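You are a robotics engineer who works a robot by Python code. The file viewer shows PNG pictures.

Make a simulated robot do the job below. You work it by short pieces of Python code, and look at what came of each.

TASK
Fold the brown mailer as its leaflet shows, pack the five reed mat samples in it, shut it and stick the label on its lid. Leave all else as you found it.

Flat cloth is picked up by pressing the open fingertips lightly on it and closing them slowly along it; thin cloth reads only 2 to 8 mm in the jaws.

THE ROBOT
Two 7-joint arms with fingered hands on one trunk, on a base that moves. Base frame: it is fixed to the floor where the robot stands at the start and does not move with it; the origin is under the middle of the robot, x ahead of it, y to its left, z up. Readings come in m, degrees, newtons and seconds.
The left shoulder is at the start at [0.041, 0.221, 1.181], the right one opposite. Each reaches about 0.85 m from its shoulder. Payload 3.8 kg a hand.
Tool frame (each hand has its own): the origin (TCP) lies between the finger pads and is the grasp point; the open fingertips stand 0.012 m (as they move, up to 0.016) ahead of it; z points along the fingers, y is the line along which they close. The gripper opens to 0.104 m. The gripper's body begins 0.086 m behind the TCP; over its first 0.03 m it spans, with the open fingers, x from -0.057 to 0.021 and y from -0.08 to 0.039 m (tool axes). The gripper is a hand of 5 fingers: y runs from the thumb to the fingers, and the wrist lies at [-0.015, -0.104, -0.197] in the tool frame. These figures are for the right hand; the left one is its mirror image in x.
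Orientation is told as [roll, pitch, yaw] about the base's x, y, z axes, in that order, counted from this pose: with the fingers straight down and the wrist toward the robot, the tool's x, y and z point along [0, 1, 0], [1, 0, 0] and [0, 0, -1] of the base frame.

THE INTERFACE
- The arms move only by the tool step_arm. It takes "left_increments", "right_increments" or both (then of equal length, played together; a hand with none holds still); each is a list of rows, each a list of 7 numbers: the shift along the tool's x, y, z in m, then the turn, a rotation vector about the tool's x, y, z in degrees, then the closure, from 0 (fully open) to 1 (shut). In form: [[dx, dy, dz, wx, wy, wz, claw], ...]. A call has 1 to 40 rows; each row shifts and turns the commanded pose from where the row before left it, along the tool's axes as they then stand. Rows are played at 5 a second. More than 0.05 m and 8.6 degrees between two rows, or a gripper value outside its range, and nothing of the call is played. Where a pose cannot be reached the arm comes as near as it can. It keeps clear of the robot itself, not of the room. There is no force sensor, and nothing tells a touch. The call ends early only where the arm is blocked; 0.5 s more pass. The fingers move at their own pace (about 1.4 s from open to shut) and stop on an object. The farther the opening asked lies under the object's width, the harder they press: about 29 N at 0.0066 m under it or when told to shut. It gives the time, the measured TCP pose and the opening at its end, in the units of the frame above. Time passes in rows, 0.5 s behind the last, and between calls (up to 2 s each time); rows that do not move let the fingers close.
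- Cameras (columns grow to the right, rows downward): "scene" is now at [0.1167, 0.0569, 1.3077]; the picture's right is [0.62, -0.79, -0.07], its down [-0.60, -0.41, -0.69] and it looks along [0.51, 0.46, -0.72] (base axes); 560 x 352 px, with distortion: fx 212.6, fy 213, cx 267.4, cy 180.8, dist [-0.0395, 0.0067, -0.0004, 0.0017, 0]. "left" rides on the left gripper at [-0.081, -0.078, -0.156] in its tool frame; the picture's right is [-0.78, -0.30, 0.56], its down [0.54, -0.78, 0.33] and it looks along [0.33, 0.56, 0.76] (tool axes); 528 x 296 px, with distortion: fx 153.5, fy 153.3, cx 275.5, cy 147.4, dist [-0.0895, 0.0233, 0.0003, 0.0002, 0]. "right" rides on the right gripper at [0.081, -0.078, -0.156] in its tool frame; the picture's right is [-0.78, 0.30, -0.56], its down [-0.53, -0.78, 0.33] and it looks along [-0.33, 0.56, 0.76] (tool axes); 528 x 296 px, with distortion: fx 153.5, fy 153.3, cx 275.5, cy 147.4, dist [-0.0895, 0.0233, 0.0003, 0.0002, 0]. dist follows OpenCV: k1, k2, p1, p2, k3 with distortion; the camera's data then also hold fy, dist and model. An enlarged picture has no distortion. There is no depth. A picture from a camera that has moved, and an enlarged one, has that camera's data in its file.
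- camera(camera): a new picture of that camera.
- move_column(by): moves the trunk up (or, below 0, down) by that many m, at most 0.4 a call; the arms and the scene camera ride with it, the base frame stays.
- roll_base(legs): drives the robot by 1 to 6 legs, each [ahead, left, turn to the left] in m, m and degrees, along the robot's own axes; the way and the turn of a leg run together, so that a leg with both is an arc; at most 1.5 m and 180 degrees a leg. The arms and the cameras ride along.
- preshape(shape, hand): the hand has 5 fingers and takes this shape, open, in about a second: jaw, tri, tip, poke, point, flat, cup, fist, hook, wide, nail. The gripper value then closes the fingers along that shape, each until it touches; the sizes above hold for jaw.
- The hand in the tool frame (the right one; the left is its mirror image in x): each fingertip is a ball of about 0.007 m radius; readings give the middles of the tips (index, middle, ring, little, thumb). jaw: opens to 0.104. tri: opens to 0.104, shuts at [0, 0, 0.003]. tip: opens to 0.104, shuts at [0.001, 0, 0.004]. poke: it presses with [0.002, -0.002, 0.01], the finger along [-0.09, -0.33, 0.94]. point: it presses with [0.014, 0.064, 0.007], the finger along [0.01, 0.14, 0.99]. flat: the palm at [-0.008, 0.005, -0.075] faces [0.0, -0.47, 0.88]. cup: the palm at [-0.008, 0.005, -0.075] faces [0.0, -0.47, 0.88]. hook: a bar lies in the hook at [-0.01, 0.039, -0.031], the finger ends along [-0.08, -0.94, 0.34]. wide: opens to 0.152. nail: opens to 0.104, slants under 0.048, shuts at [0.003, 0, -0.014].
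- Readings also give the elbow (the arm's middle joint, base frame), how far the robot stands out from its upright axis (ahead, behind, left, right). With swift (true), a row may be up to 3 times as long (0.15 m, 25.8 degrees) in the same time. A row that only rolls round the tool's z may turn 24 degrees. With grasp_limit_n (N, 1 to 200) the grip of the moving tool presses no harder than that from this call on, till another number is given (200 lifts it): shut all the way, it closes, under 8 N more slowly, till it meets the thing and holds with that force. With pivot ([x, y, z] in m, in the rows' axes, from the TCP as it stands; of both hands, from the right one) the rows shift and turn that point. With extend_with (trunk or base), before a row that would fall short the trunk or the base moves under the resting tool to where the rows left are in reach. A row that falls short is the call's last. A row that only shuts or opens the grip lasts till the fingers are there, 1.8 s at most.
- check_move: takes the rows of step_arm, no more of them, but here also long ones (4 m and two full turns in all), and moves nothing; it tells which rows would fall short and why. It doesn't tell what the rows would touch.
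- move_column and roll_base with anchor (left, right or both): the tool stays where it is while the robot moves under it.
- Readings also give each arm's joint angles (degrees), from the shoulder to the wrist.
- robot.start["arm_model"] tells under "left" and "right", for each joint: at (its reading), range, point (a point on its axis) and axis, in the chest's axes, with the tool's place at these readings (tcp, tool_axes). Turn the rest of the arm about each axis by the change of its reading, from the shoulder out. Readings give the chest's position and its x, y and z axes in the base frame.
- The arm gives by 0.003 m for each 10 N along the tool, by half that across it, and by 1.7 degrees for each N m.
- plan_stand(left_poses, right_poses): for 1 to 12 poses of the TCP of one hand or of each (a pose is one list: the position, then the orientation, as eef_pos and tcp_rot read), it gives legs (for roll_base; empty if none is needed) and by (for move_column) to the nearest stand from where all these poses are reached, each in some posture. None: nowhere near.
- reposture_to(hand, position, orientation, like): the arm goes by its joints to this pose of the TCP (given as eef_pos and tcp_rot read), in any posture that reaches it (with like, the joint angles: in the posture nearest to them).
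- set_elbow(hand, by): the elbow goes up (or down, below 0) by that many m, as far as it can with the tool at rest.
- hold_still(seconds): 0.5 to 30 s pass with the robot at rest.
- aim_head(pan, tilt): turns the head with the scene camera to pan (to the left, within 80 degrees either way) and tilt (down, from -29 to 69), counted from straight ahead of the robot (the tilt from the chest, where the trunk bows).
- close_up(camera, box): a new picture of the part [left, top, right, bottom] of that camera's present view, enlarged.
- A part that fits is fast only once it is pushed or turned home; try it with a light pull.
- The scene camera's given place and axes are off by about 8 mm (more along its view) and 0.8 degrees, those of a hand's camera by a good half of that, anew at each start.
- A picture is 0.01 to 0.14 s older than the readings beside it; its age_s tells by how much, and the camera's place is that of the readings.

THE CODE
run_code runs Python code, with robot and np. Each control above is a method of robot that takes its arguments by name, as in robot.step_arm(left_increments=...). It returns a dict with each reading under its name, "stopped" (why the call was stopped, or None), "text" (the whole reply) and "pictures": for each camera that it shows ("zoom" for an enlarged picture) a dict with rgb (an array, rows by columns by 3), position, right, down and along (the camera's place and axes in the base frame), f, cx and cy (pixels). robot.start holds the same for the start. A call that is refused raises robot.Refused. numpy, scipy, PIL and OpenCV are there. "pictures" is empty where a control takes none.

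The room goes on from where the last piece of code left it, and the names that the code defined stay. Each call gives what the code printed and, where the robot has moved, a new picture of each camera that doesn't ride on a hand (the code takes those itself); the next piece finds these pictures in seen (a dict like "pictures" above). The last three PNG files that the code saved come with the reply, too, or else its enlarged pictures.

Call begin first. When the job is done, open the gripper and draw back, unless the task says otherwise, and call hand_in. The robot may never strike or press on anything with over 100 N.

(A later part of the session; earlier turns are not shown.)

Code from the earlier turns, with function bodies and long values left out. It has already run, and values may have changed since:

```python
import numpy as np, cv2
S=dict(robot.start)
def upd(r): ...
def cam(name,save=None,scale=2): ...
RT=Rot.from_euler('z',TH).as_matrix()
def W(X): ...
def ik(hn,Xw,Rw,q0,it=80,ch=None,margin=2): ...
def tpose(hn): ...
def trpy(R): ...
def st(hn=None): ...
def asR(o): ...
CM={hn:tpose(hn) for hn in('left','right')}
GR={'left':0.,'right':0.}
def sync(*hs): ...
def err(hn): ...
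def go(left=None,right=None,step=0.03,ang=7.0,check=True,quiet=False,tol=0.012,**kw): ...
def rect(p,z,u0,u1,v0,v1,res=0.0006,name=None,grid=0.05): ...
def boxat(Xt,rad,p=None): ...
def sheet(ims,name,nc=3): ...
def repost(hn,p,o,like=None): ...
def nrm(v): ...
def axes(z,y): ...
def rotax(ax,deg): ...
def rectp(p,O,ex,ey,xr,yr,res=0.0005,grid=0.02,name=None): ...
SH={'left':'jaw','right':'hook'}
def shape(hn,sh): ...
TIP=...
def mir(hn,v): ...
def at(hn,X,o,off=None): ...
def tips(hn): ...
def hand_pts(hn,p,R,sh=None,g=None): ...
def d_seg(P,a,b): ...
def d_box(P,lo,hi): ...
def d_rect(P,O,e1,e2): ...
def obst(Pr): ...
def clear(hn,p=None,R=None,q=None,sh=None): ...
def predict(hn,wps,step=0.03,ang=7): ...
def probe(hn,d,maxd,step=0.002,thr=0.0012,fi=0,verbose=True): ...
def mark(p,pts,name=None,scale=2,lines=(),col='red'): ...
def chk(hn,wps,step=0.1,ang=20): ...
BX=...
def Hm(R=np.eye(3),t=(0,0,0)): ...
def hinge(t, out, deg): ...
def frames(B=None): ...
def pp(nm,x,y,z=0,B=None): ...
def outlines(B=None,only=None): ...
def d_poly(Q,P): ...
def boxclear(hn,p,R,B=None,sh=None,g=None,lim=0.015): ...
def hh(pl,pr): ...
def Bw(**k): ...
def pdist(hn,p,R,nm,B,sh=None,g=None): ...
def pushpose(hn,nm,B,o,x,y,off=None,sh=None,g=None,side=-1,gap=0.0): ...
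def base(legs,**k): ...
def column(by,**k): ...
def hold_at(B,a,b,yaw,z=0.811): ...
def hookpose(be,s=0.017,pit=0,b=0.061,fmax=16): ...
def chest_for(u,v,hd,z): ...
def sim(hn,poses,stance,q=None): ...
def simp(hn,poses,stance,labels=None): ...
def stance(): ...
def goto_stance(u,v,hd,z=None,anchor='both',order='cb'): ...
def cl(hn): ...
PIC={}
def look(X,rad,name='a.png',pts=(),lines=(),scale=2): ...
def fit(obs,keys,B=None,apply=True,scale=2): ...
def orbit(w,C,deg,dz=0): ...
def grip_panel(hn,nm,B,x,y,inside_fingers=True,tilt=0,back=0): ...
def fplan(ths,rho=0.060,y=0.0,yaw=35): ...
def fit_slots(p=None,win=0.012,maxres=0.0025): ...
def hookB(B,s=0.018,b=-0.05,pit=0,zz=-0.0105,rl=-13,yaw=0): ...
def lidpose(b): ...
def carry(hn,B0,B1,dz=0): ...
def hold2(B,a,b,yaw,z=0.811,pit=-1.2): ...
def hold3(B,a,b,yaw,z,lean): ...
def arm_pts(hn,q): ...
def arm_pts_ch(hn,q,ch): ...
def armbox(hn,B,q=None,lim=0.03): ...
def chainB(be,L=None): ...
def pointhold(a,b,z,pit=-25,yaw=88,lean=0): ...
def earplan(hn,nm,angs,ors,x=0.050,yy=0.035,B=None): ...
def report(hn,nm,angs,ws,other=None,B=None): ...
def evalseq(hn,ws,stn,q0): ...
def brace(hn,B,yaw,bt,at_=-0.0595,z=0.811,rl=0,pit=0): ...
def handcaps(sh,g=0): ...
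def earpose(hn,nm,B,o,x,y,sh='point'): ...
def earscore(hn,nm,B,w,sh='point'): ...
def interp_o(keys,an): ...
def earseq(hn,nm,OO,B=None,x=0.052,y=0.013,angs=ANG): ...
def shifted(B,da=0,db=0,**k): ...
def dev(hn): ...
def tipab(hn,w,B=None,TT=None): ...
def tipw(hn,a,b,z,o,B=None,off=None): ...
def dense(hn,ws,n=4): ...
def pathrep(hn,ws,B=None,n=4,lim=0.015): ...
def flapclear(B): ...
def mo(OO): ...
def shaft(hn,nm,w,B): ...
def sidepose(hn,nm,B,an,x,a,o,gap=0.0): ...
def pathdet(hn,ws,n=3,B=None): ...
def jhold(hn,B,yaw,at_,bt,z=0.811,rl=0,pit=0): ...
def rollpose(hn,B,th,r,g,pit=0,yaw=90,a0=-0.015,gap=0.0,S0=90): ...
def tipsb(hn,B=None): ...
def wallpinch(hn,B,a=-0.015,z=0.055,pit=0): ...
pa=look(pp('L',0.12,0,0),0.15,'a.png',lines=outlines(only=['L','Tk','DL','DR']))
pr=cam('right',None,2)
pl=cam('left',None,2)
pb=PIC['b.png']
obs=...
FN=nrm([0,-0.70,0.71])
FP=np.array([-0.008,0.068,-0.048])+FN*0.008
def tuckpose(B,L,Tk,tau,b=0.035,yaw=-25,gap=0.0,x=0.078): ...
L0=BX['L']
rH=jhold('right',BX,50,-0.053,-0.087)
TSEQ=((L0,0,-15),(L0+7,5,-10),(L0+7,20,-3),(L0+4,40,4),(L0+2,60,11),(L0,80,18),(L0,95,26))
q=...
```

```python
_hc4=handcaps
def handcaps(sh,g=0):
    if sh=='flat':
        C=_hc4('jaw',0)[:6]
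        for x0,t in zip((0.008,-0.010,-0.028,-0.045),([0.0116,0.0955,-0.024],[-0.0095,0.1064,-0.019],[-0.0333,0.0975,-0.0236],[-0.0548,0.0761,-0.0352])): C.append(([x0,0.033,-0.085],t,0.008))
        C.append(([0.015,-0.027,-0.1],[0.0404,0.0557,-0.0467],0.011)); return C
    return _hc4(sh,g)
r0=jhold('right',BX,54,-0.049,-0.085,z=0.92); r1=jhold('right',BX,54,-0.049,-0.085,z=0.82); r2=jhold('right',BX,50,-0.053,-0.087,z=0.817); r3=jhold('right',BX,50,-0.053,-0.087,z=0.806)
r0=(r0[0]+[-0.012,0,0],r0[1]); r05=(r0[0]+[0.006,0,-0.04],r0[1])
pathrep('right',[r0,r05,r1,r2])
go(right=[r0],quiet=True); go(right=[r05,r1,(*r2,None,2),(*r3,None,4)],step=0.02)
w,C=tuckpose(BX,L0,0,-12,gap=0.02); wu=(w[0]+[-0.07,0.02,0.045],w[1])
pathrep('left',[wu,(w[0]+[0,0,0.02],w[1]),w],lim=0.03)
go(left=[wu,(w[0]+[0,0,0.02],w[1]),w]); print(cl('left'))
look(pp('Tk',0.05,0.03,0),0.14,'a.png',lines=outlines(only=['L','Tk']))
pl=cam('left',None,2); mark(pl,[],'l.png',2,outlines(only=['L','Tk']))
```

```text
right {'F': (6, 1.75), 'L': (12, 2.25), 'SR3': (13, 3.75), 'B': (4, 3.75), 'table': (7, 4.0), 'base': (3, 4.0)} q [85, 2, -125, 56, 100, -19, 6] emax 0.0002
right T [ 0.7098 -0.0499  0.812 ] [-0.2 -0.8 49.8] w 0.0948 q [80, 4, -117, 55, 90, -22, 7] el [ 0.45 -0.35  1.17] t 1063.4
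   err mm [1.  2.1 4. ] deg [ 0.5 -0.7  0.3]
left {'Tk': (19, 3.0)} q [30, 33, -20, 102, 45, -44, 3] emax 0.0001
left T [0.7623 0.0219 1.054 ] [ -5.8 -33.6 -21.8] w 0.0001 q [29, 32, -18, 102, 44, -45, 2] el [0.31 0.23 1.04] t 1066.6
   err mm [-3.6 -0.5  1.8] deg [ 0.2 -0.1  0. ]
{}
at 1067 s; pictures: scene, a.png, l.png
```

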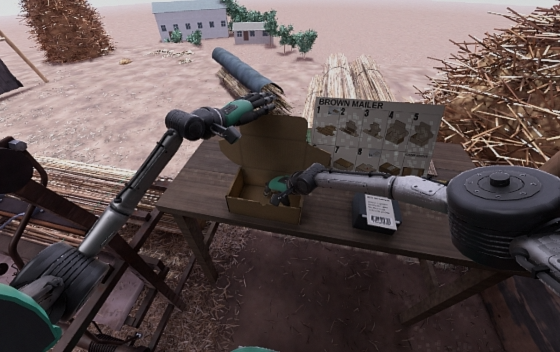

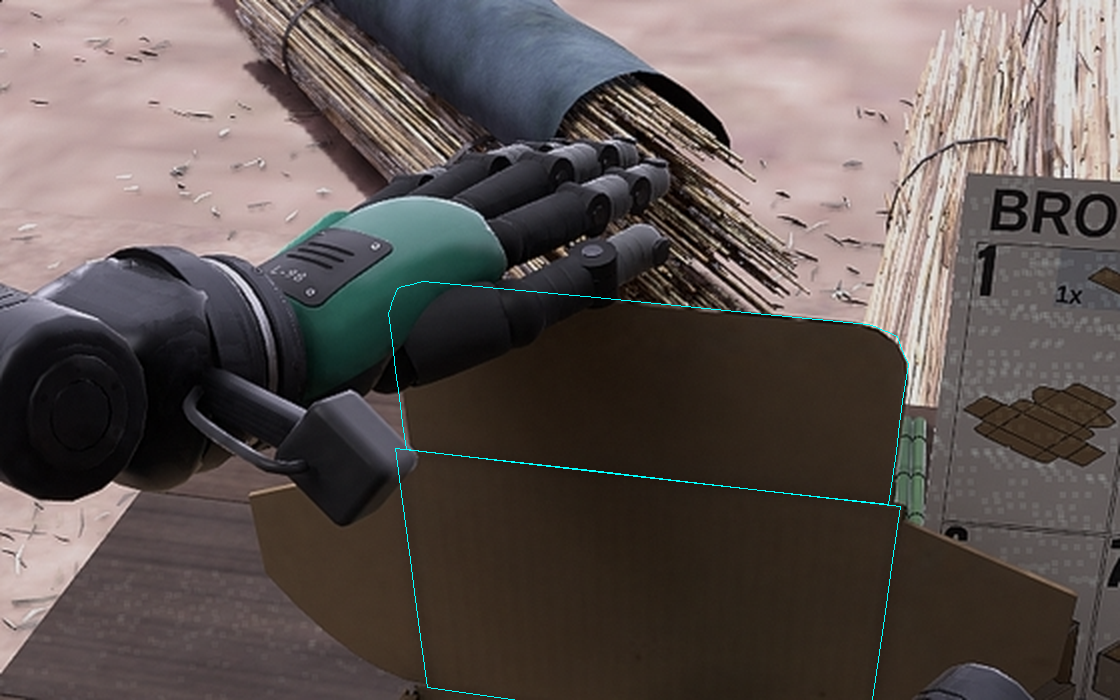

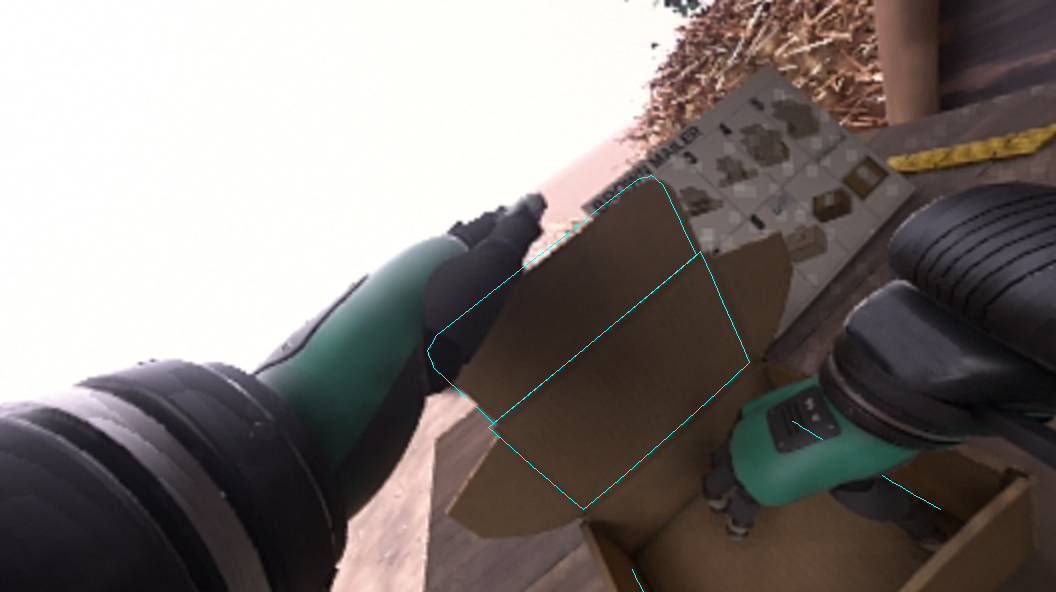

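```python
f0=np.array(S['left_fingertips']); 
for gap in (0.008,0.004,0.001,-0.002,-0.005,-0.008):
    w,C=tuckpose(BX,L0,0,-12,gap=gap); go(left=[(*w,None,2)],quiet=True)
    df=(np.array(S['left_fingertips'])-f0)@FN; print(gap,(df*1000).round(1),(err('left')[0]*1000).round(1))
    if np.abs(df).max()>0.0012: break
look(pp('Tk',0.05,0.03,0),0.14,'a.png',lines=outlines(only=['L','Tk']))
```

```text
0.008 [0. 0. 0. 0. 0.] [-1.6  0.6  0.3]
0.004 [0. 0. 0. 0. 0.] [0.1 0.6 1.8]
0.001 [0. 0. 0. 0. 0.] [-0.9  0.3  0.9]
-0.002 [0. 0. 0. 0. 0.] [ 0.3 -0.7  1.2]
-0.005 [0. 0. 0. 0. 0.] [-0.4  1.2  0.5]
-0.008 [-1.5  0.   0.   0.   0. ] [-0.9  0.5  2.2]
at 1075 s; pictures: scene, a.png
```

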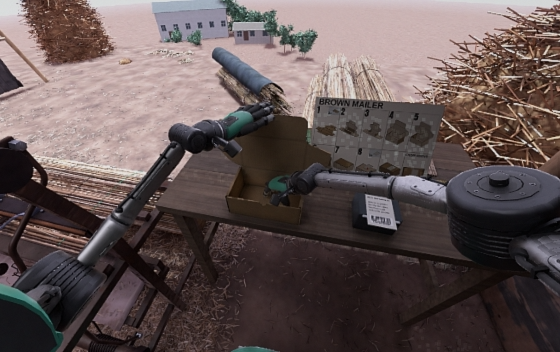

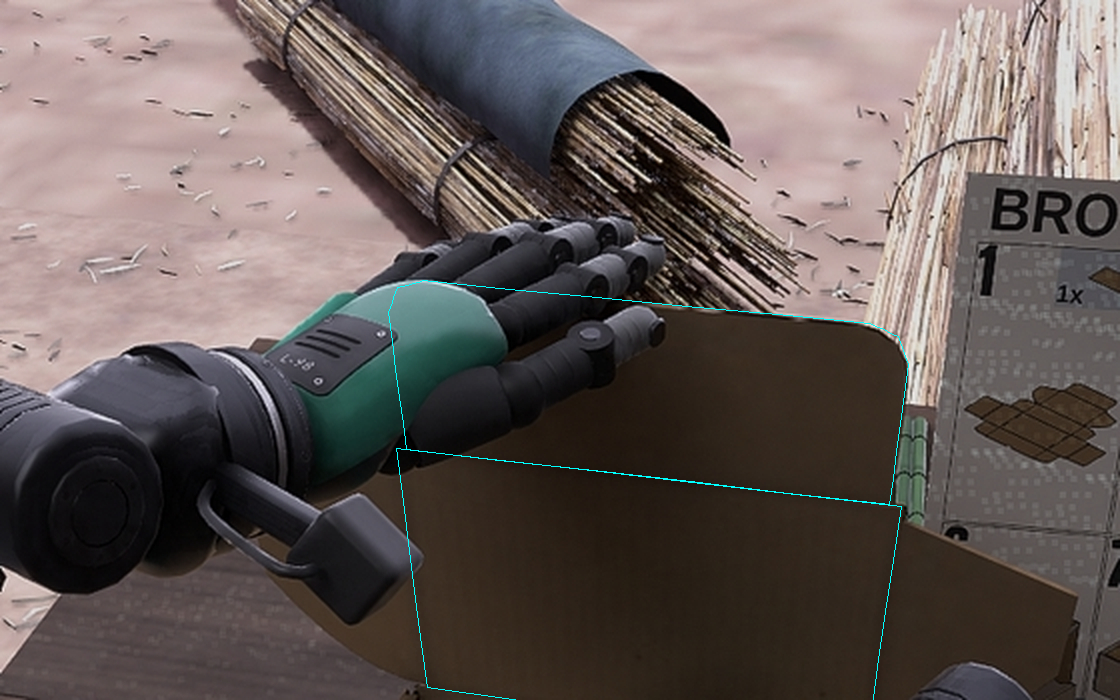

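```python
for L,Tk,tau,gap in ((L0+3,2,-12,-0.011),(L0+8,6,-10,-0.013),(L0+7,22,-4,-0.012),(L0+4,40,3,-0.011)):
    w,C=tuckpose(BX,L,Tk,tau,gap=gap); go(left=[(*w,None,4)],quiet=True)
    df=(np.array(S['left_fingertips'])-f0)@FN; print(Tk,(df*1000).round(1),(err('left')[0]*1000).round(1),(err('right')[0]*1000).round(1))
look(pp('L',0.11,0.0,0),0.17,'a.png',lines=outlines(C,only=['L','Tk']))
```

```text
2 [-1.3  0.   0.  -0.8  0. ] [-0.6  1.5  5.2] [-0.   2.5  5.6]
6 [-1.3  0.  -1.4 -9.4  0. ] [-0.7 -0.8  1.3] [0.6 2.9 5.5]
22 [-1.3  0.  -1.4 -0.2  0. ] [-0.5  2.3  5.1] [-0.2  2.9  5.4]
40 [-1.3  0.   0.2  0.7 -0.1] [-0.8  3.2  7.7] [-0.   2.5  5.4]
at 1083 s; pictures: scene, a.png
```

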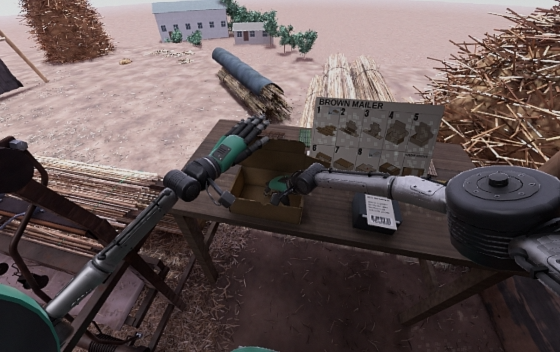

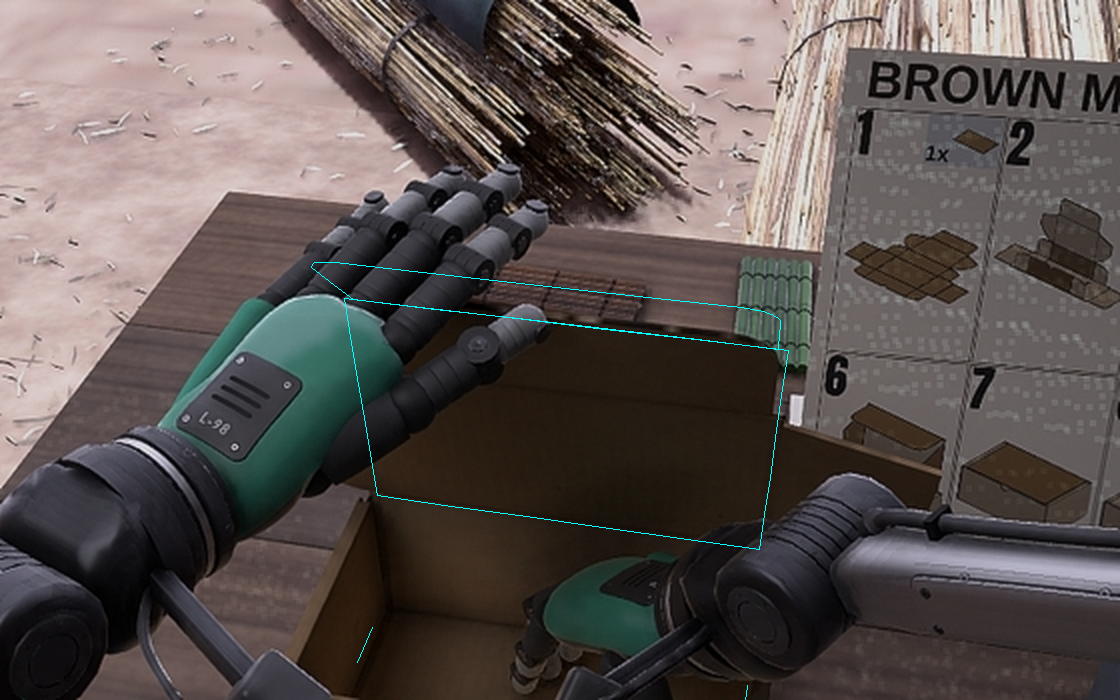

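```python
p,R=CM['left']
go(left=[(p+[0.01,0,0.04],R,None,3),(p+[0.0,0.02,0.075],R,None,3)],quiet=True)
obs=[(PIC['a.png'],'L',0.135,-0.1056,784,414),(PIC['a.png'],'Tk',0.078,-0.085,752,341),(PIC['a.png'],'DR',0.0745,0.103,942,472)]
fit(obs,['L','Tk'],B=Bw(L=30,Tk=-30),apply=False)
pa=look(pp('L',0.11,0.0,0),0.17,'a.png',lines=outlines(only=['L','Tk','DL','DR']))
```

```text
{'L': 23.0535, 'Tk': 12.5083} rms px 7.5
at 1087 s; pictures: scene, a.png
```

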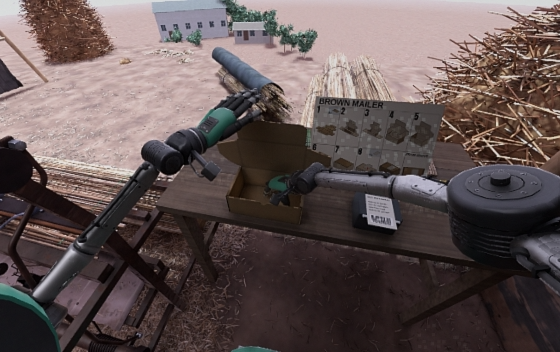

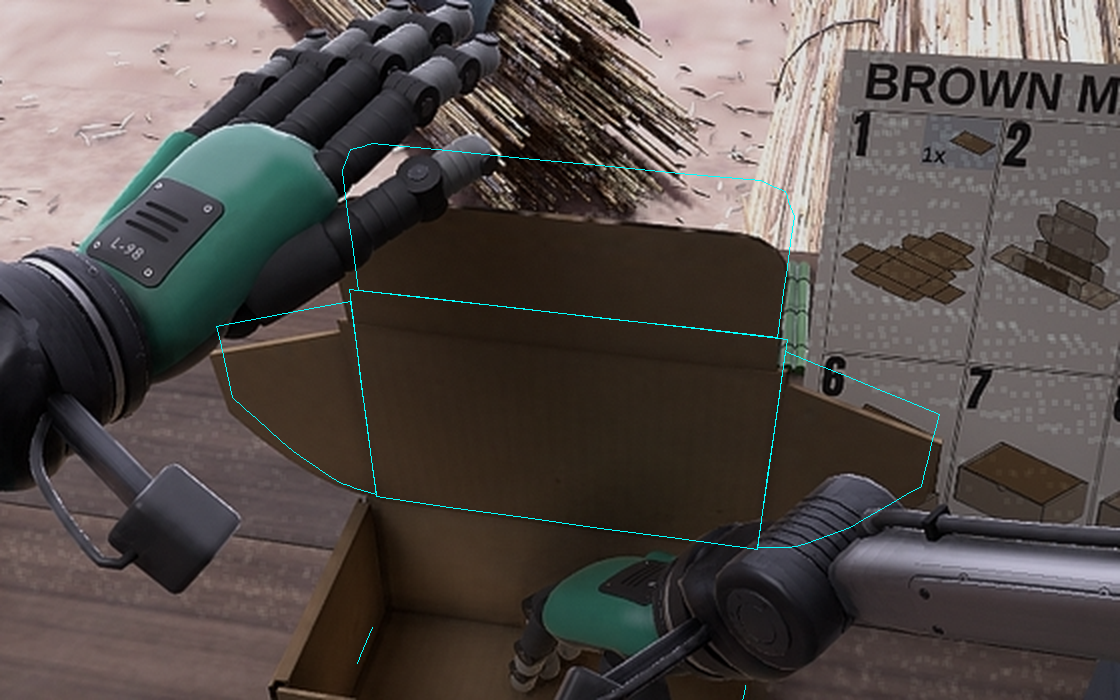

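```python
obs=[(pa,'L',0.135,0.1056,338,320),(pa,'L',0.135,-0.1056,789,373),(pa,'DL',0.0745,-0.103,211,357),(pa,'DR',0.0745,0.103,941,442),(pa,'Tk',0.078,-0.085,752,238)]
fit(obs,['L','Tk'])
def jtip(g): return np.array([0,-0.06+0.052*g,0.002])
def jhold2(hn,B,yaw,at_,bt,g,z=0.811,pit=0):
    R=asR([0,pit,yaw+B['yaw']]); X=pp('base',at_,bt,0,B); X[2]=z; return at(hn,X,R,jtip(g))
GR['right']=0.3
rH2=jhold2('right',BX,88,-0.022,-0.094,0.3); print(boxclear('right',*rH2,Bw(L=5,Tk=95),lim=0.03),boxclear('right',*rH2,lim=0.03))
def tuckpinch(B,L,Tk,pit,x=0.042,b=0.06):
    C={**B,'L':L,'Tk':Tk}; return (pp('Tk',x,b,-0.0015,C),asR([0,pit,B['yaw']])),C
SH['left']='jaw'; GR['left']=0.95
q=np.array(S['left_joint angles'],float)
for L,Tk,pit in((13,3,-14),(8,3,-30),(3,15,-45),(3,40,-68),(3,60,-76),(3,80,-78),(3,95,-80)):
    w,C=tuckpinch(BX,L,Tk,pit); q,e=ik('left',W(w[0]),RT@w[1],q)
    print(L,Tk,w[0].round(3),q.round(0).astype(int).tolist(),round(e,3),boxclear('left',*w,C,lim=0.015),{k:float(v) for k,v in clear('left',*w,q)[2].items() if v<0.08},round(hh(w,rH2),3))
SH['left']='flat'; GR['left']=0; GR['right']=0
```

```text
{'L': 13.2579, 'Tk': 1.95} rms px 4.2
{'base': (-3, (-11, 43, 3)), 'Tk': (3, (-15, -89, -176)), 'BR': (23, (0, -44, 2)), 'FR': (10, (0, -44, 2)), 'SR': (15, (0, -44, 2)), 'SR2': (19, (0, -32, -73)), 'SR3': (6, (0, -44, 2))} {'base': (-3, (-11, 43, 3)), 'L': (23, (-15, -68, -148)), 'BR': (23, (0, -44, 2)), 'FR': (10, (0, -44, 2)), 'DR': (16, (-15, -94, -183)), 'SR': (15, (0, -44, 2)), 'SR2': (19, (0, -32, -73)), 'SR3': (6, (0, -44, 2))}
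13 3 [0.762 0.049 1.062] [39, 18, -18, 101, 13, -81, 20] 0.0 {'Tk': (-1, (0, -11, 3))} {} 0.152
8 3 [0.777 0.048 1.064] [31, 19, -17, 106, 4, -63, 23] 0.0 {'Tk': (-4, (44, 10, -13))} {} 0.147
3 15 [0.784 0.048 1.064] [22, 18, -16, 107, -8, -43, 29] 0.0 {'Tk': (-8, (28, 19, -32))} {} 0.125
3 40 [0.768 0.048 1.056] [7, -1, -3, 103, -39, -4, 38] 0.0 {'Tk': (-7, (28, 19, -32))} {} 0.076
3 60 [0.758 0.049 1.045] [6, -13, 7, 98, -45, 16, 34] 0.0 {'Tk': (-3, (44, 10, -13))} {} 0.061
3 80 [0.753 0.049 1.031] [5, -16, 10, 96, -44, 23, 31] 0.0 {'Tk': (-1, (0, -11, 3))} {} 0.057
3 95 [0.752 0.049 1.021] [6, -18, 12, 92, -43, 28, 28] 0.0 {'Tk': (-2, (0, -16, -20))} {} 0.055
at 1087 s; pictures: none, as the robot has not moved
```

```python
r2=jhold('right',BX,72,-0.048,-0.093,z=0.818); r3=jhold('right',BX,72,-0.048,-0.093,z=0.806)
SH['left']='jaw'; GR['left']=0.95; print(hh(tuckpinch(BX,3,95,-80)[0],r3),boxclear('right',*r3,Bw(L=5,Tk=95),lim=0.03)); SH['left']='flat'; GR['left']=0
p,R=CM['right']; go(right=[(p+[0,0,0.012],R,None,2),(*r2,None,4),(*r3,None,4)])
p,R=CM['left']; go(left=[(p+[-0.04,0.01,0.07],asR([0,-25,-10]))],quiet=True)
shape('left','jaw')
w,C=tuckpinch(BX,BX['L'],BX['Tk'],-14); wu=(w[0]-w[1][:,2]*0.065,w[1])
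GR['left']=0; pathrep('left',[wu])
go(left=[(*wu,0.55)]); 
look(pp('L',0.17,0.04,0),0.14,'a.png',lines=outlines(only=['L','Tk']))
pl=cam('left',None,2); mark(pl,[],'l.png',2,outlines(only=['L','Tk']))
```

```text
0.010995227394084952 {'base': (-8, (-11, 59, 3)), 'F': (12, (0, -59, 2)), 'Tk': (10, (-15, -89, -176)), 'FR': (11, (0, -59, 2)), 'SR': (16, (0, -59, 2)), 'SR2': (25, (-15, -68, -148)), 'SR3': (7, (0, -59, 2))}
right T [ 0.6948 -0.0451  0.8124] [-0.5 -0.8 71.5] w 0.0953 q [71, 5, -99, 48, 106, -35, -42] el [ 0.45 -0.35  1.14] t 1090.9
   err mm [1.1 1.7 4.4] deg [ 0.6 -0.7  0. ]
left {} q [48, 24, -22, 104, 20, -89, 25] emax 0.0000
left T [0.7455 0.0485 1.1257] [ -0.1 -13.8  -0.4] w 0.0488 q [48, 24, -21, 104, 20, -90, 25] el [0.38 0.2  1.08] t 1094.6
   err mm [-0.9 -0.2  0.5] deg [-0.1  0.2  0.1]
at 1095 s; pictures: scene, a.png, l.png
```

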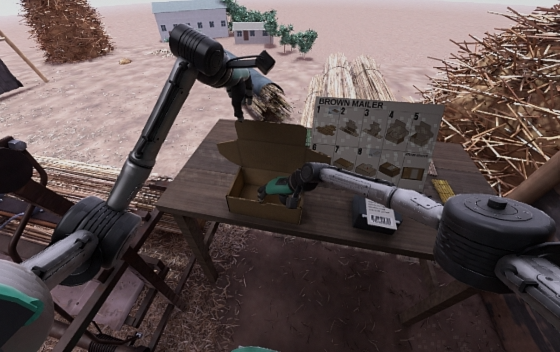

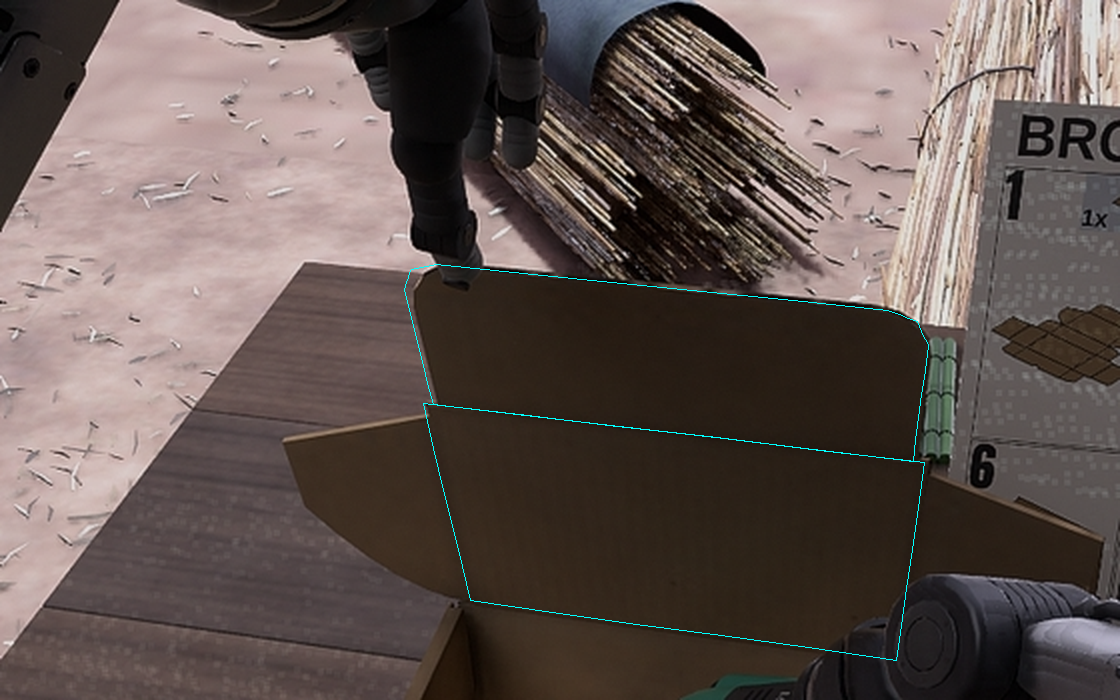

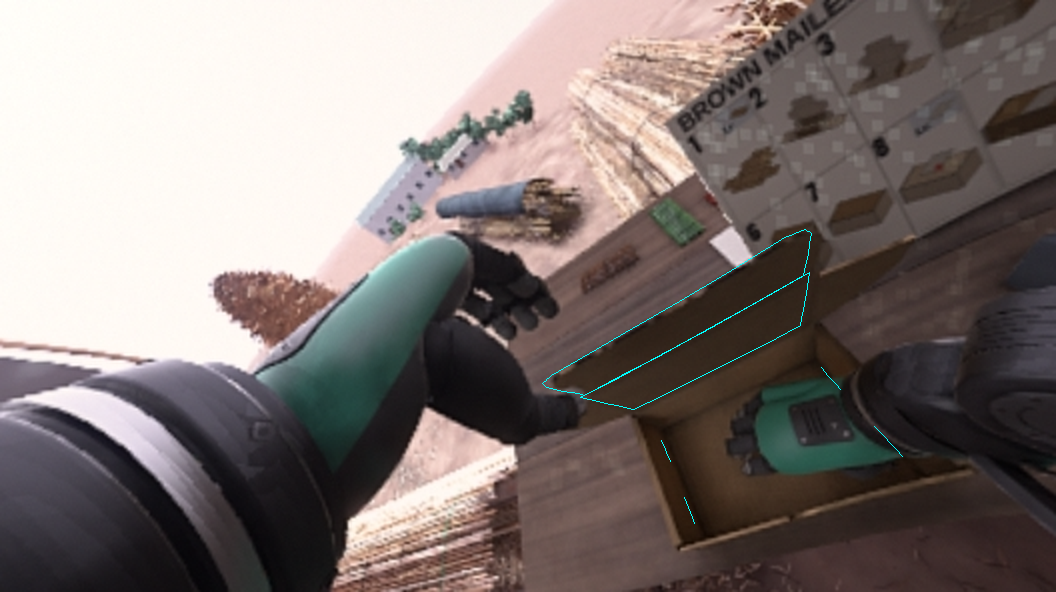

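```python
go(left=[w],step=0.015,quiet=True)
go(left=[(*w,0.8,3),(*w,1.0,4)],grasp_limit_n=15,quiet=True); print(np.array(S['left_fingertips']).tolist())
for L,Tk,pit in((6,3,-28),(0,12,-42),(-2,26,-55),(-2,40,-66)):
    w,C=tuckpinch(BX,L,Tk,pit); go(left=[(*w,None,4)],quiet=True); print(Tk,(err('left')[0]*1000).round(1),err('left')[1].round(1),np.array(S['left_fingertips'])[[0,1,2,4],1:].tolist())
look(pp('L',0.12,0.0,0),0.15,'a.png',lines=outlines(C,only=['L','Tk']))
```

```text
[[-0.0059, 0.0062, 0.0038], [0.0112, 0.0075, 0.0024], [0.0287, 0.007, 0.0007], [0.043, 0.0026, -0.0115], [0.0001, -0.006, 0.0036]]
3 [-1.5 -0.9 -1. ] [ 0.1  0.4 -0.2] [[0.0067, 0.0039], [0.0076, 0.005], [0.0079, 0.0018], [-0.006, 0.0036]]
12 [-1.2  0.3 -2. ] [-0.1  0.7 -0.1] [[0.0062, 0.0041], [0.0076, 0.005], [0.0079, 0.0018], [-0.0068, 0.0028]]
26 [-1.8 -0.  -1. ] [-0.1  0.7 -0. ] [[0.006, 0.0035], [0.0062, 0.0036], [0.008, 0.0012], [-0.0091, 0.0038]]
40 [-1.3  0.  -2.5] [0.2 0.9 0.1] [[0.006, 0.0035], [0.0062, 0.0036], [0.008, 0.0012], [-0.0091, 0.0038]]
at 1107 s; pictures: scene, a.png
```

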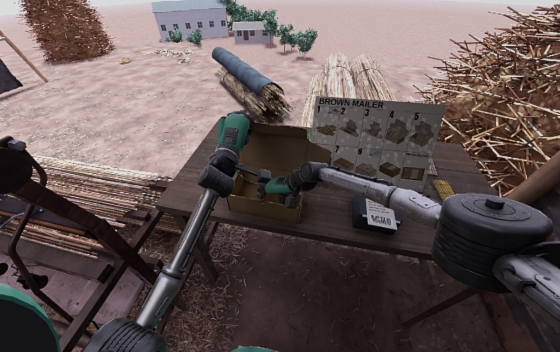

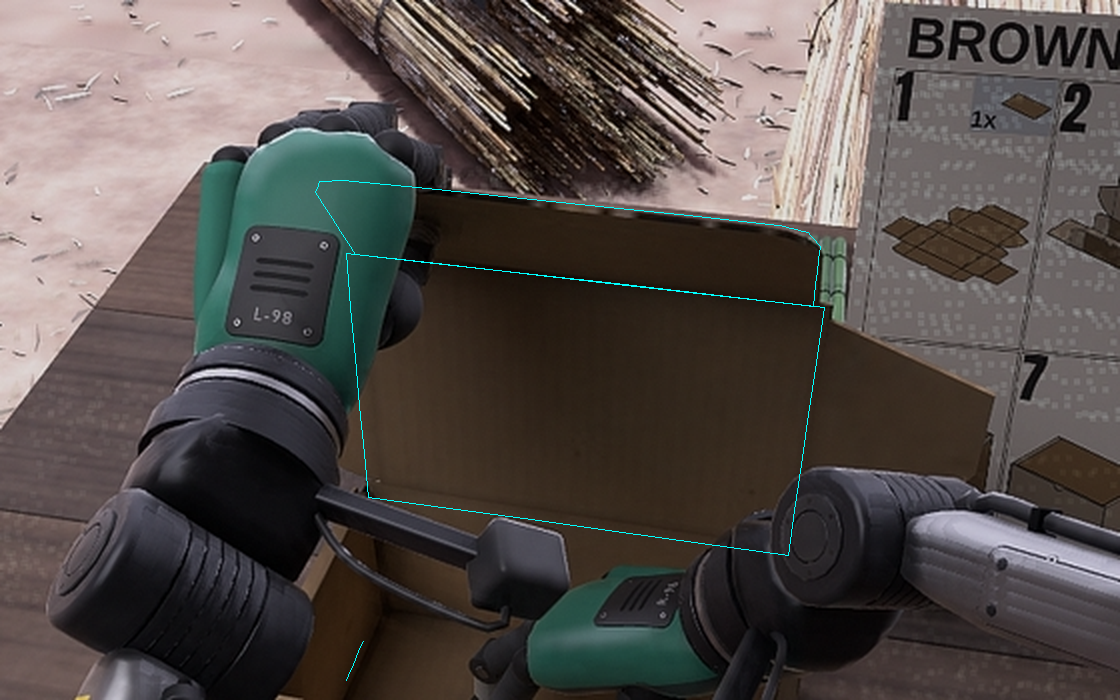

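```python
for L,Tk,pit in((-2,58,-75),(-2,76,-79),(-2,92,-82)):
    w,C=tuckpinch(BX,L,Tk,pit); print('hh',round(hh(w,tpose('right')),3)); go(left=[(*w,None,4)],quiet=True); print(Tk,(err('left')[0]*1000).round(1),err('left')[1].round(1),np.array(S['left_fingertips'])[[0,1,2,4],1:].tolist(),(err('right')[0]*1000).round(1))
t0=S['time_s']
look(pp('L',0.12,0.0,0),0.15,'a.png',lines=outlines(C,only=['L','Tk']))
```

```text
hh 0.021
58 [-1.8  0.9 -0.4] [ 0.1  0.3 -0.3] [[0.0059, 0.0041], [0.0073, 0.0042], [0.008, 0.0012], [-0.0083, 0.0039]] [2.7 3.2 5.8]
hh 0.012
76 [-1.8 -0.2  2. ] [ 0.2 -0.1 -0.2] [[0.0069, 0.0057], [0.0072, 0.0034], [0.0081, 0.001], [-0.0058, 0.0025]] [2.5 3.  5.6]
hh 0.009
92 [-1.2 -0.3  3.9] [ 0.4 -0.4  0. ] [[0.0069, 0.0057], [0.0072, 0.0034], [0.0081, -0.0002], [-0.0051, 0.0027]] [1.6 2.9 4.6]
at 1111 s; pictures: scene, a.png
```

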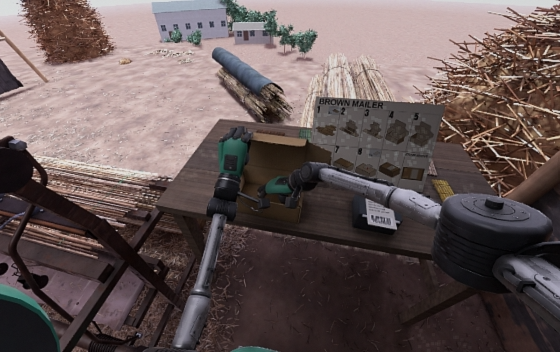

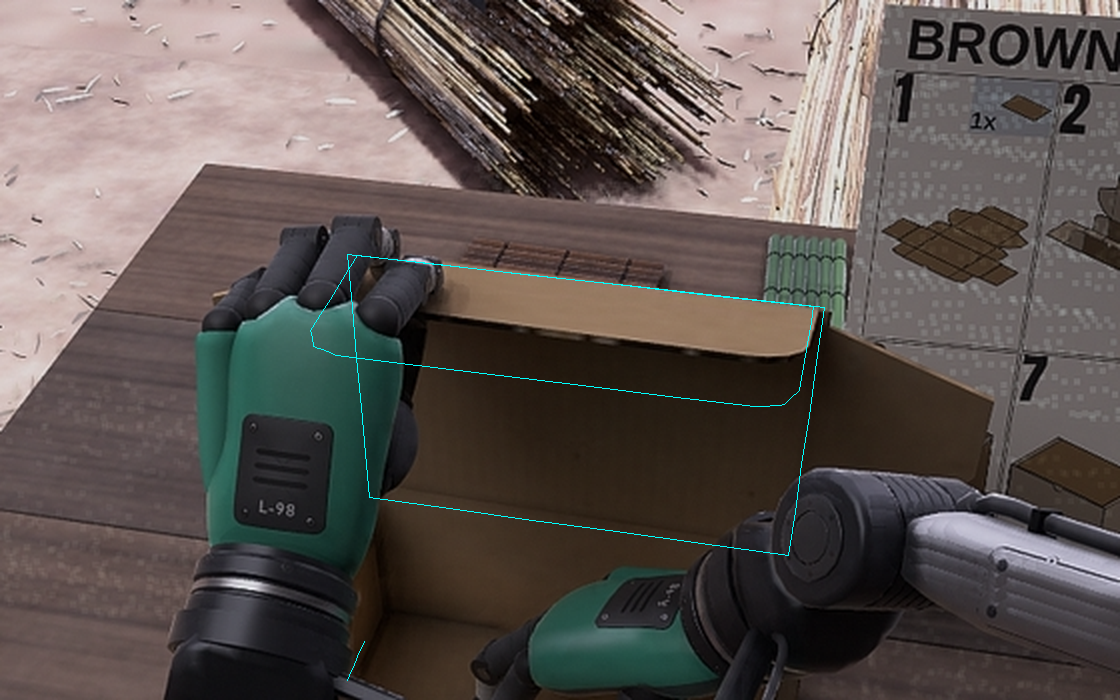

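```python
w,C=tuckpinch(BX,-2,106,-84); print('hh',round(hh(w,tpose('right')),3)); go(left=[(*w,None,4)],quiet=True); print((err('left')[0]*1000).round(1),err('left')[1].round(1),np.array(S['left_fingertips'])[[0,1,2,4],1:].tolist(),(err('right')[0]*1000).round(1))
pa=look(pp('L',0.12,0.0,0),0.15,'a.png',lines=outlines(Bw(L=-2,Tk=90),only=['L','Tk']))
```

```text
hh 0.01
[-2.3  0.5  4.5] [ 0.4 -0.5  0.1] [[0.0075, 0.004], [0.0072, 0.0034], [0.007, -0.0006], [-0.006, 0.003]] [1.6 3.  4.6]
at 1112 s; pictures: scene, a.png
```

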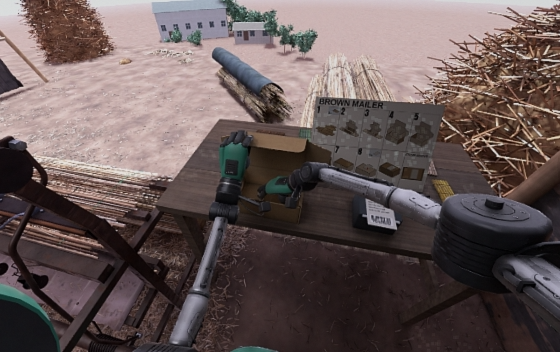

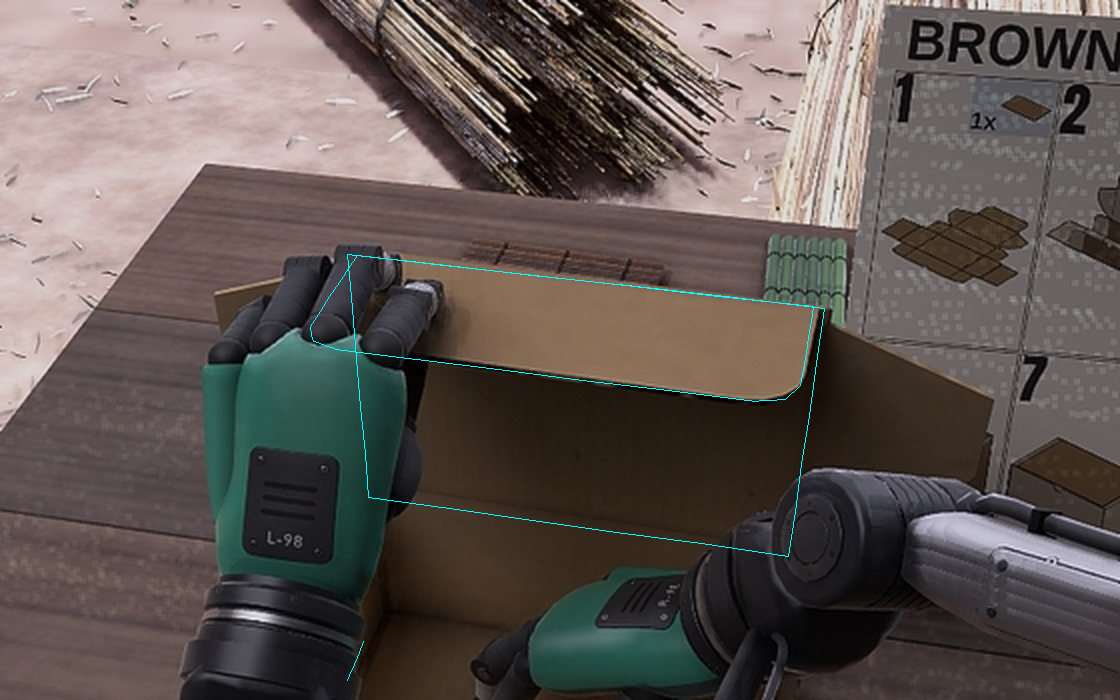

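```python
w,C=tuckpinch(BX,-10,106,-78); go(left=[(*w,None,4)],quiet=True)
upd(robot.hold_still(seconds=13))
w,C=tuckpinch(BX,0,68,-68); go(left=[(*w,None,5)],quiet=True)
go(left=[(*w,0.6,4)],quiet=True,grasp_limit_n=200)
ws=[(w[0]-w[1][:,2]*0.07,w[1]),([0.60,0.14,1.03],[0,-35,-25])]
pathrep('left',ws,Bw(L=0,Tk=66))
go(left=ws,step=0.025); BX.update(L=0,Tk=66)
pa=look(pp('L',0.10,0.0,0),0.2,'a.png',lines=outlines(only=['L','Tk','DL','DR','F','base']))
```

```text
left {'Tk': (14, 0.5)} q [-45, 70, 31, 130, 54, -13, 15] emax 0.0002
left T [0.5991 0.1401 1.0312] [  0.3 -34.9 -25. ] w 0.0404 q [-41, 68, 28, 130, 57, -15, 10] el [0.12 0.37 1.16] t 1133.6
   err mm [-0.9  0.1  1.2] deg [ 0.3 -0.   0.2]
at 1134 s; pictures: scene, a.png
```

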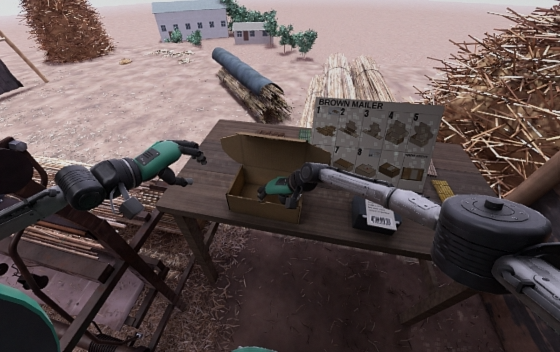

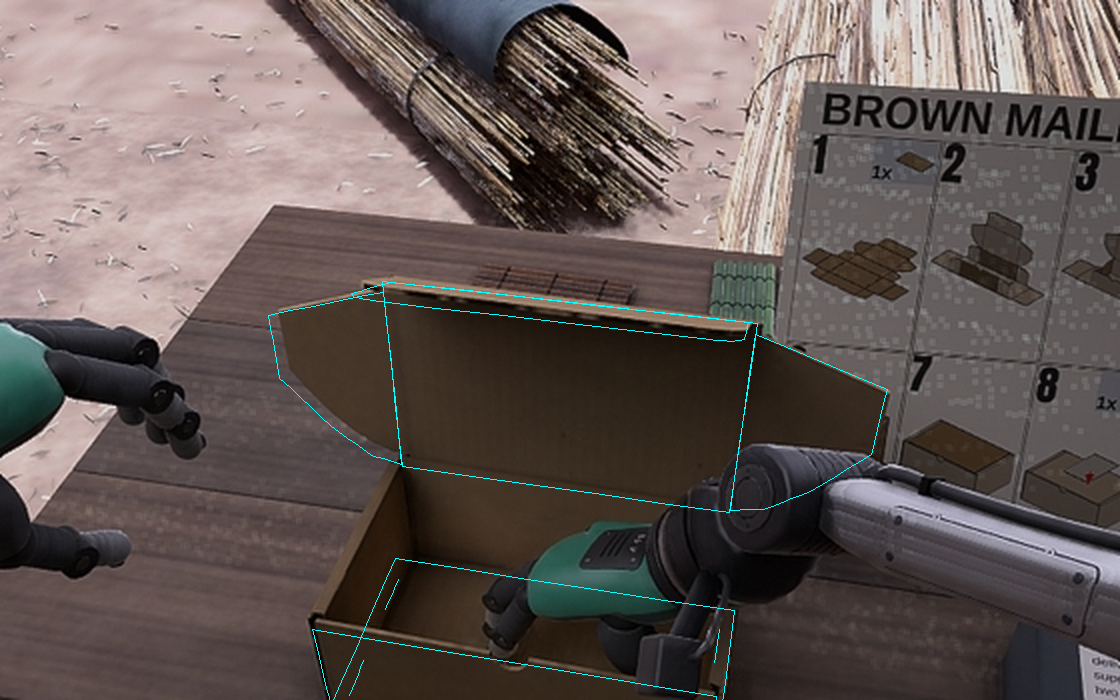

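```python
obs=[(pa,'L',0.135,0.1056,386,280),(pa,'L',0.135,-0.1056,760,324),(pa,'DL',0.0745,-0.103,278,311),(pa,'DR',0.0745,0.103,887,391),(pa,'Tk',0.078,-0.085,735,334),(pa,'F',0.0845,-0.1134,319,620),(pa,'L',0,0.1056,405,463)]
fit(obs,['u','v','yaw','L','Tk'])
def dustpose(hn,B,an,o,x=0.060,y=0.066,gap=0.0):
    nm='DL' if hn=='left' else 'DR'; sg=-1 if hn=='left' else 1; C={**B,nm:an}
    return at(hn,pp(nm,x,sg*y,-0.010-gap,C),[o[0],o[1],o[2]+B['yaw']],TIP['point']),C
ODL={0:(-20,-5,-55),30:(-13,-8,-58),60:(-5,-12,-62),90:(0,-18,-68),115:(0,-24,-72)}
DANG=[-8,15,35,55,75,95,115]
shape('left','point')
for stn in((0.15,-0.136,0,1.25),(0.21,-0.15,0,1.25)):
    print(stn); simp('right',[CM['right']],stn); simp('left',[dustpose('left',BX,an,interp_o(ODL,an))[0] for an in DANG],stn,DANG)
for an in DANG:
    w,C=dustpose('left',BX,an,interp_o(ODL,an)); print(an,boxclear('left',*w,C,lim=0.025),shaft('left','DL',w,C),round(hh(w,CM['right']),3))
```

```text
{'u': 0.7291, 'v': -0.0149, 'yaw': -0.4765, 'L': 1.9622, 'Tk': 61.36} rms px 5.4
(0.15, -0.136, 0, 1.25)
   r 0 [71, 3, -99, 45, 107, -37, -43] e0.000 disp 0.121
   l -8 [-64, 134, 36, 65, 162, -48, -65] e0.113 roller 0.125
   l 15 [-64, 131, 36, 67, 162, -48, -70] e0.095 roller 0.114
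   l 35 [-64, 129, 37, 70, 162, -46, -75] e0.079 roller 0.105
   l 55 [-64, 126, 38, 74, 162, -43, -80] e0.067 roller 0.098
   l 75 [-64, 124, 39, 78, 162, -41, -85] e0.067 roller 0.094
   l 95 [-64, 123, 40, 82, 162, -38, -88] e0.077 roller 0.094
   l 115 [-64, 123, 41, 85, 162, -37, -89] e0.098 roller 0.097
(0.21, -0.15, 0, 1.25)
   r 0 [77, 10, -109, 67, 96, -28, -20] e0.000 disp 0.128
   l -8 [-64, 128, 36, 68, 162, -52, -69] e0.079 roller 0.112
   l 15 [-64, 125, 36, 70, 162, -52, -74] e0.063 roller 0.098
   l 35 [-64, 122, 37, 73, 162, -50, -79] e0.048 roller 0.087
   l 55 [-64, 119, 38, 78, 162, -47, -85] e0.036 roller 0.078
   l 75 [-64, 116, 39, 83, 162, -44, -90] e0.037 roller 0.073
   l 95 [-64, 114, 40, 87, 162, -42, -94] e0.048 roller 0.074
   l 115 [-64, 114, 41, 90, 162, -41, -95] e0.070 roller 0.075
-8 {'DL': (0, (-12, 54, -24))} -1.3 0.184
15 {'DL': (1, (-12, 63, 1))} 3.3 0.179
35 {'DL': (1, (-12, 63, 1))} 6.2 0.168
55 {'DL': (1, (-12, 63, 1))} 8.8 0.152
75 {'DL': (1, (-12, 63, 1))} 12.2 0.133
95 {'DL': (0, (-12, 63, 1))} 15.4 0.114
115 {'DL': (0, (-12, 63, 1))} 17.1 0.097
at 1137 s; pictures: scene
```

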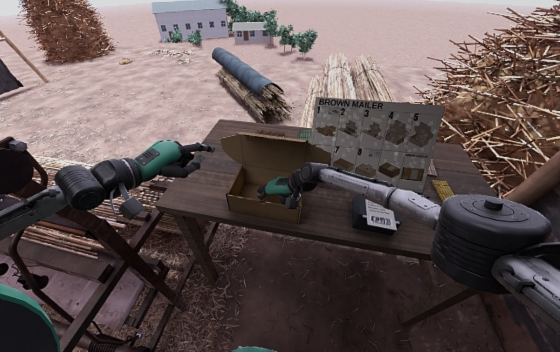

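```python
upd(robot.set_elbow(hand='left',by=-0.12)); st('left'); print(cl('left'))
qD=np.array([45,40,-20,55,90,-85,-70.])
for stn in((0.15,-0.136,0,1.25),(0.19,-0.15,0,1.25),(0.22,-0.17,0,1.25)):
    print(stn)
    for an,(q,e,k,d) in zip(DANG[::-1],sim('left',[dustpose('left',BX,an,interp_o(ODL,an))[0] for an in DANG[::-1]],stn,qD)): print('  ',an,q.round(0).astype(int).tolist(),round(e,3),k,round(d,3))
```

```text
left T [0.599  0.1397 1.0316] [  0.3 -35.1 -25.1] w 0.0 q [-21, 42, 21, 130, 66, -38, -18] el [0.11 0.29 1.05] t 1140.4
{}
(0.15, -0.136, 0, 1.25)
   115 [52, 30, -18, 42, 95, -84, -88] 0.0 roller 0.133
   95 [49, 34, -19, 49, 93, -82, -82] 0.0 roller 0.118
   75 [52, 36, -21, 48, 90, -83, -77] 0.0 roller 0.111
   55 [59, 34, -24, 37, 87, -85, -76] 0.0 roller 0.114
   35 [77, 26, -28, 7, 81, -87, -84] 0.013 roller 0.143
   15 [78, 25, -28, 7, 78, -88, -79] 0.038 roller 0.147
   -8 [78, 24, -28, 7, 77, -89, -75] 0.062 roller 0.155
(0.19, -0.15, 0, 1.25)
   115 [40, 37, -15, 58, 98, -83, -83] 0.0 roller 0.123
   95 [38, 40, -15, 63, 96, -82, -78] 0.0 roller 0.108
   75 [41, 42, -16, 62, 94, -83, -73] 0.0 roller 0.1
   55 [47, 41, -19, 55, 91, -85, -70] 0.0 roller 0.1
   35 [59, 37, -24, 38, 87, -89, -72] 0.0 roller 0.114
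   15 [76, 28, -28, 8, 80, -91, -81] 0.012 roller 0.152
   -8 [77, 27, -27, 8, 78, -91, -76] 0.036 roller 0.161
(0.22, -0.17, 0, 1.25)
   115 [33, 41, -11, 65, 102, -84, -82] 0.0 roller 0.123
   95 [31, 45, -11, 70, 100, -82, -78] 0.0 roller 0.108
   75 [34, 47, -13, 68, 97, -83, -73] 0.0 roller 0.1
   55 [40, 46, -16, 62, 94, -85, -70] 0.0 roller 0.099
   35 [50, 43, -21, 48, 91, -90, -70] 0.0 roller 0.109
   15 [65, 36, -26, 25, 86, -93, -74] 0.0 post 0.136
   -8 [70, 33, -25, 19, 80, -94, -73] 0.02 post 0.155
at 1140 s; pictures: scene
```

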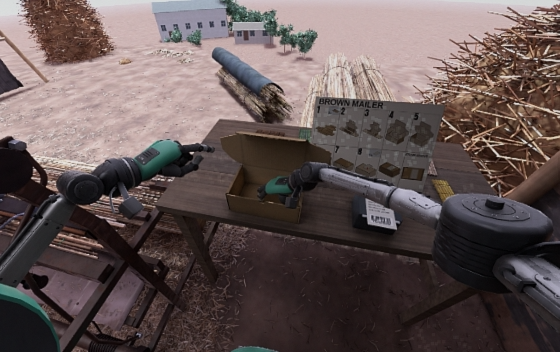

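```python
ODL[0]=(-20,-3,-52)
for stn in((0.22,-0.10,0,1.25),(0.24,-0.12,0,1.25),(0.22,-0.12,-6,1.25),(0.24,-0.08,0,1.25)):
    r=sim('left',[dustpose('left',BX,an,interp_o(ODL,an))[0] for an in DANG[::-1]],stn,qD)
    print(stn,'min cl %.3f'%min(x[3] for x in r),r[-1][0].round(0),round(r[-1][1],3)); simp('right',[CM['right']],stn)
```

```text
(0.22, -0.1, 0, 1.25) min cl 0.049 [ 60.  33. -27.  39.  84. -89. -56.] 0.0
   r 0 [78, 19, -111, 76, 94, -26, -19] e0.000 disp 0.129
(0.24, -0.12, 0, 1.25) min cl 0.056 [ 56.  37. -25.  46.  86. -90. -55.] 0.0
   r 0 [80, 17, -115, 79, 88, -23, -9] e0.000 disp 0.132
(0.22, -0.12, -6, 1.25) min cl 0.051 [ 52.  43. -23.  47.  89. -89. -55.] 0.0
   r 0 [75, 8, -108, 67, 97, -30, -26] e0.000 disp 0.126
(0.24, -0.08, 0, 1.25) min cl 0.023 [ 52.  36. -25.  54.  86. -87. -49.] 0.0
   r 0 [80, 24, -114, 84, 89, -24, -14] e0.000 disp 0.131
at 1140 s; pictures: none, as the robot has not moved
```

```python
p,R=CM['left']; go(left=[([0.66,0.17,0.99],[0,-20,-35])],quiet=True); print(cl('left'))
go(right=[(*r2,None,3)],quiet=True)
goto_stance(0.23,-0.125,0,None,anchor='both'); sync()
go(right=[(*r2,None,2),(*r3,None,4)])
pa=look(pp('L',0.05,0.0,0),0.22,'a.png',lines=outlines(only=['L','Tk','DL','DR','F','base']))
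```

```text
{}
base None [ 0.231 -0.126  0.   ] 0.1
left err [-1.3  0.3 -0.4] [-0.1 -0.   0.2] {'roller': 0.079}
right err [-0.3  1.3  0.2] [-0.2 -0.2  0. ] {'table': 0.008}
left T [0.6587 0.1703 0.9896] [ -0.1 -20.1 -34.8] w 0.0 q [-19, 52, 20, 123, 80, -50, -26] el [0.21 0.34 1.08] t 1146.8
right T [ 0.6935 -0.0455  0.8202] [-0.2  0.1 71.5] w 0.0947 q [81, 16, -114, 78, 91, -24, -11] el [ 0.53 -0.4   1.18] t 1146.8
right T [ 0.6957 -0.0458  0.8134] [-0.5 -1.  71.4] w 0.0948 q [80, 16, -114, 77, 91, -23, -12] el [ 0.53 -0.4   1.17] t 1148.5
   err mm [1.9 1.  5.4] deg [ 0.8 -0.8 -0.1]
at 1149 s; pictures: scene, a.png
```

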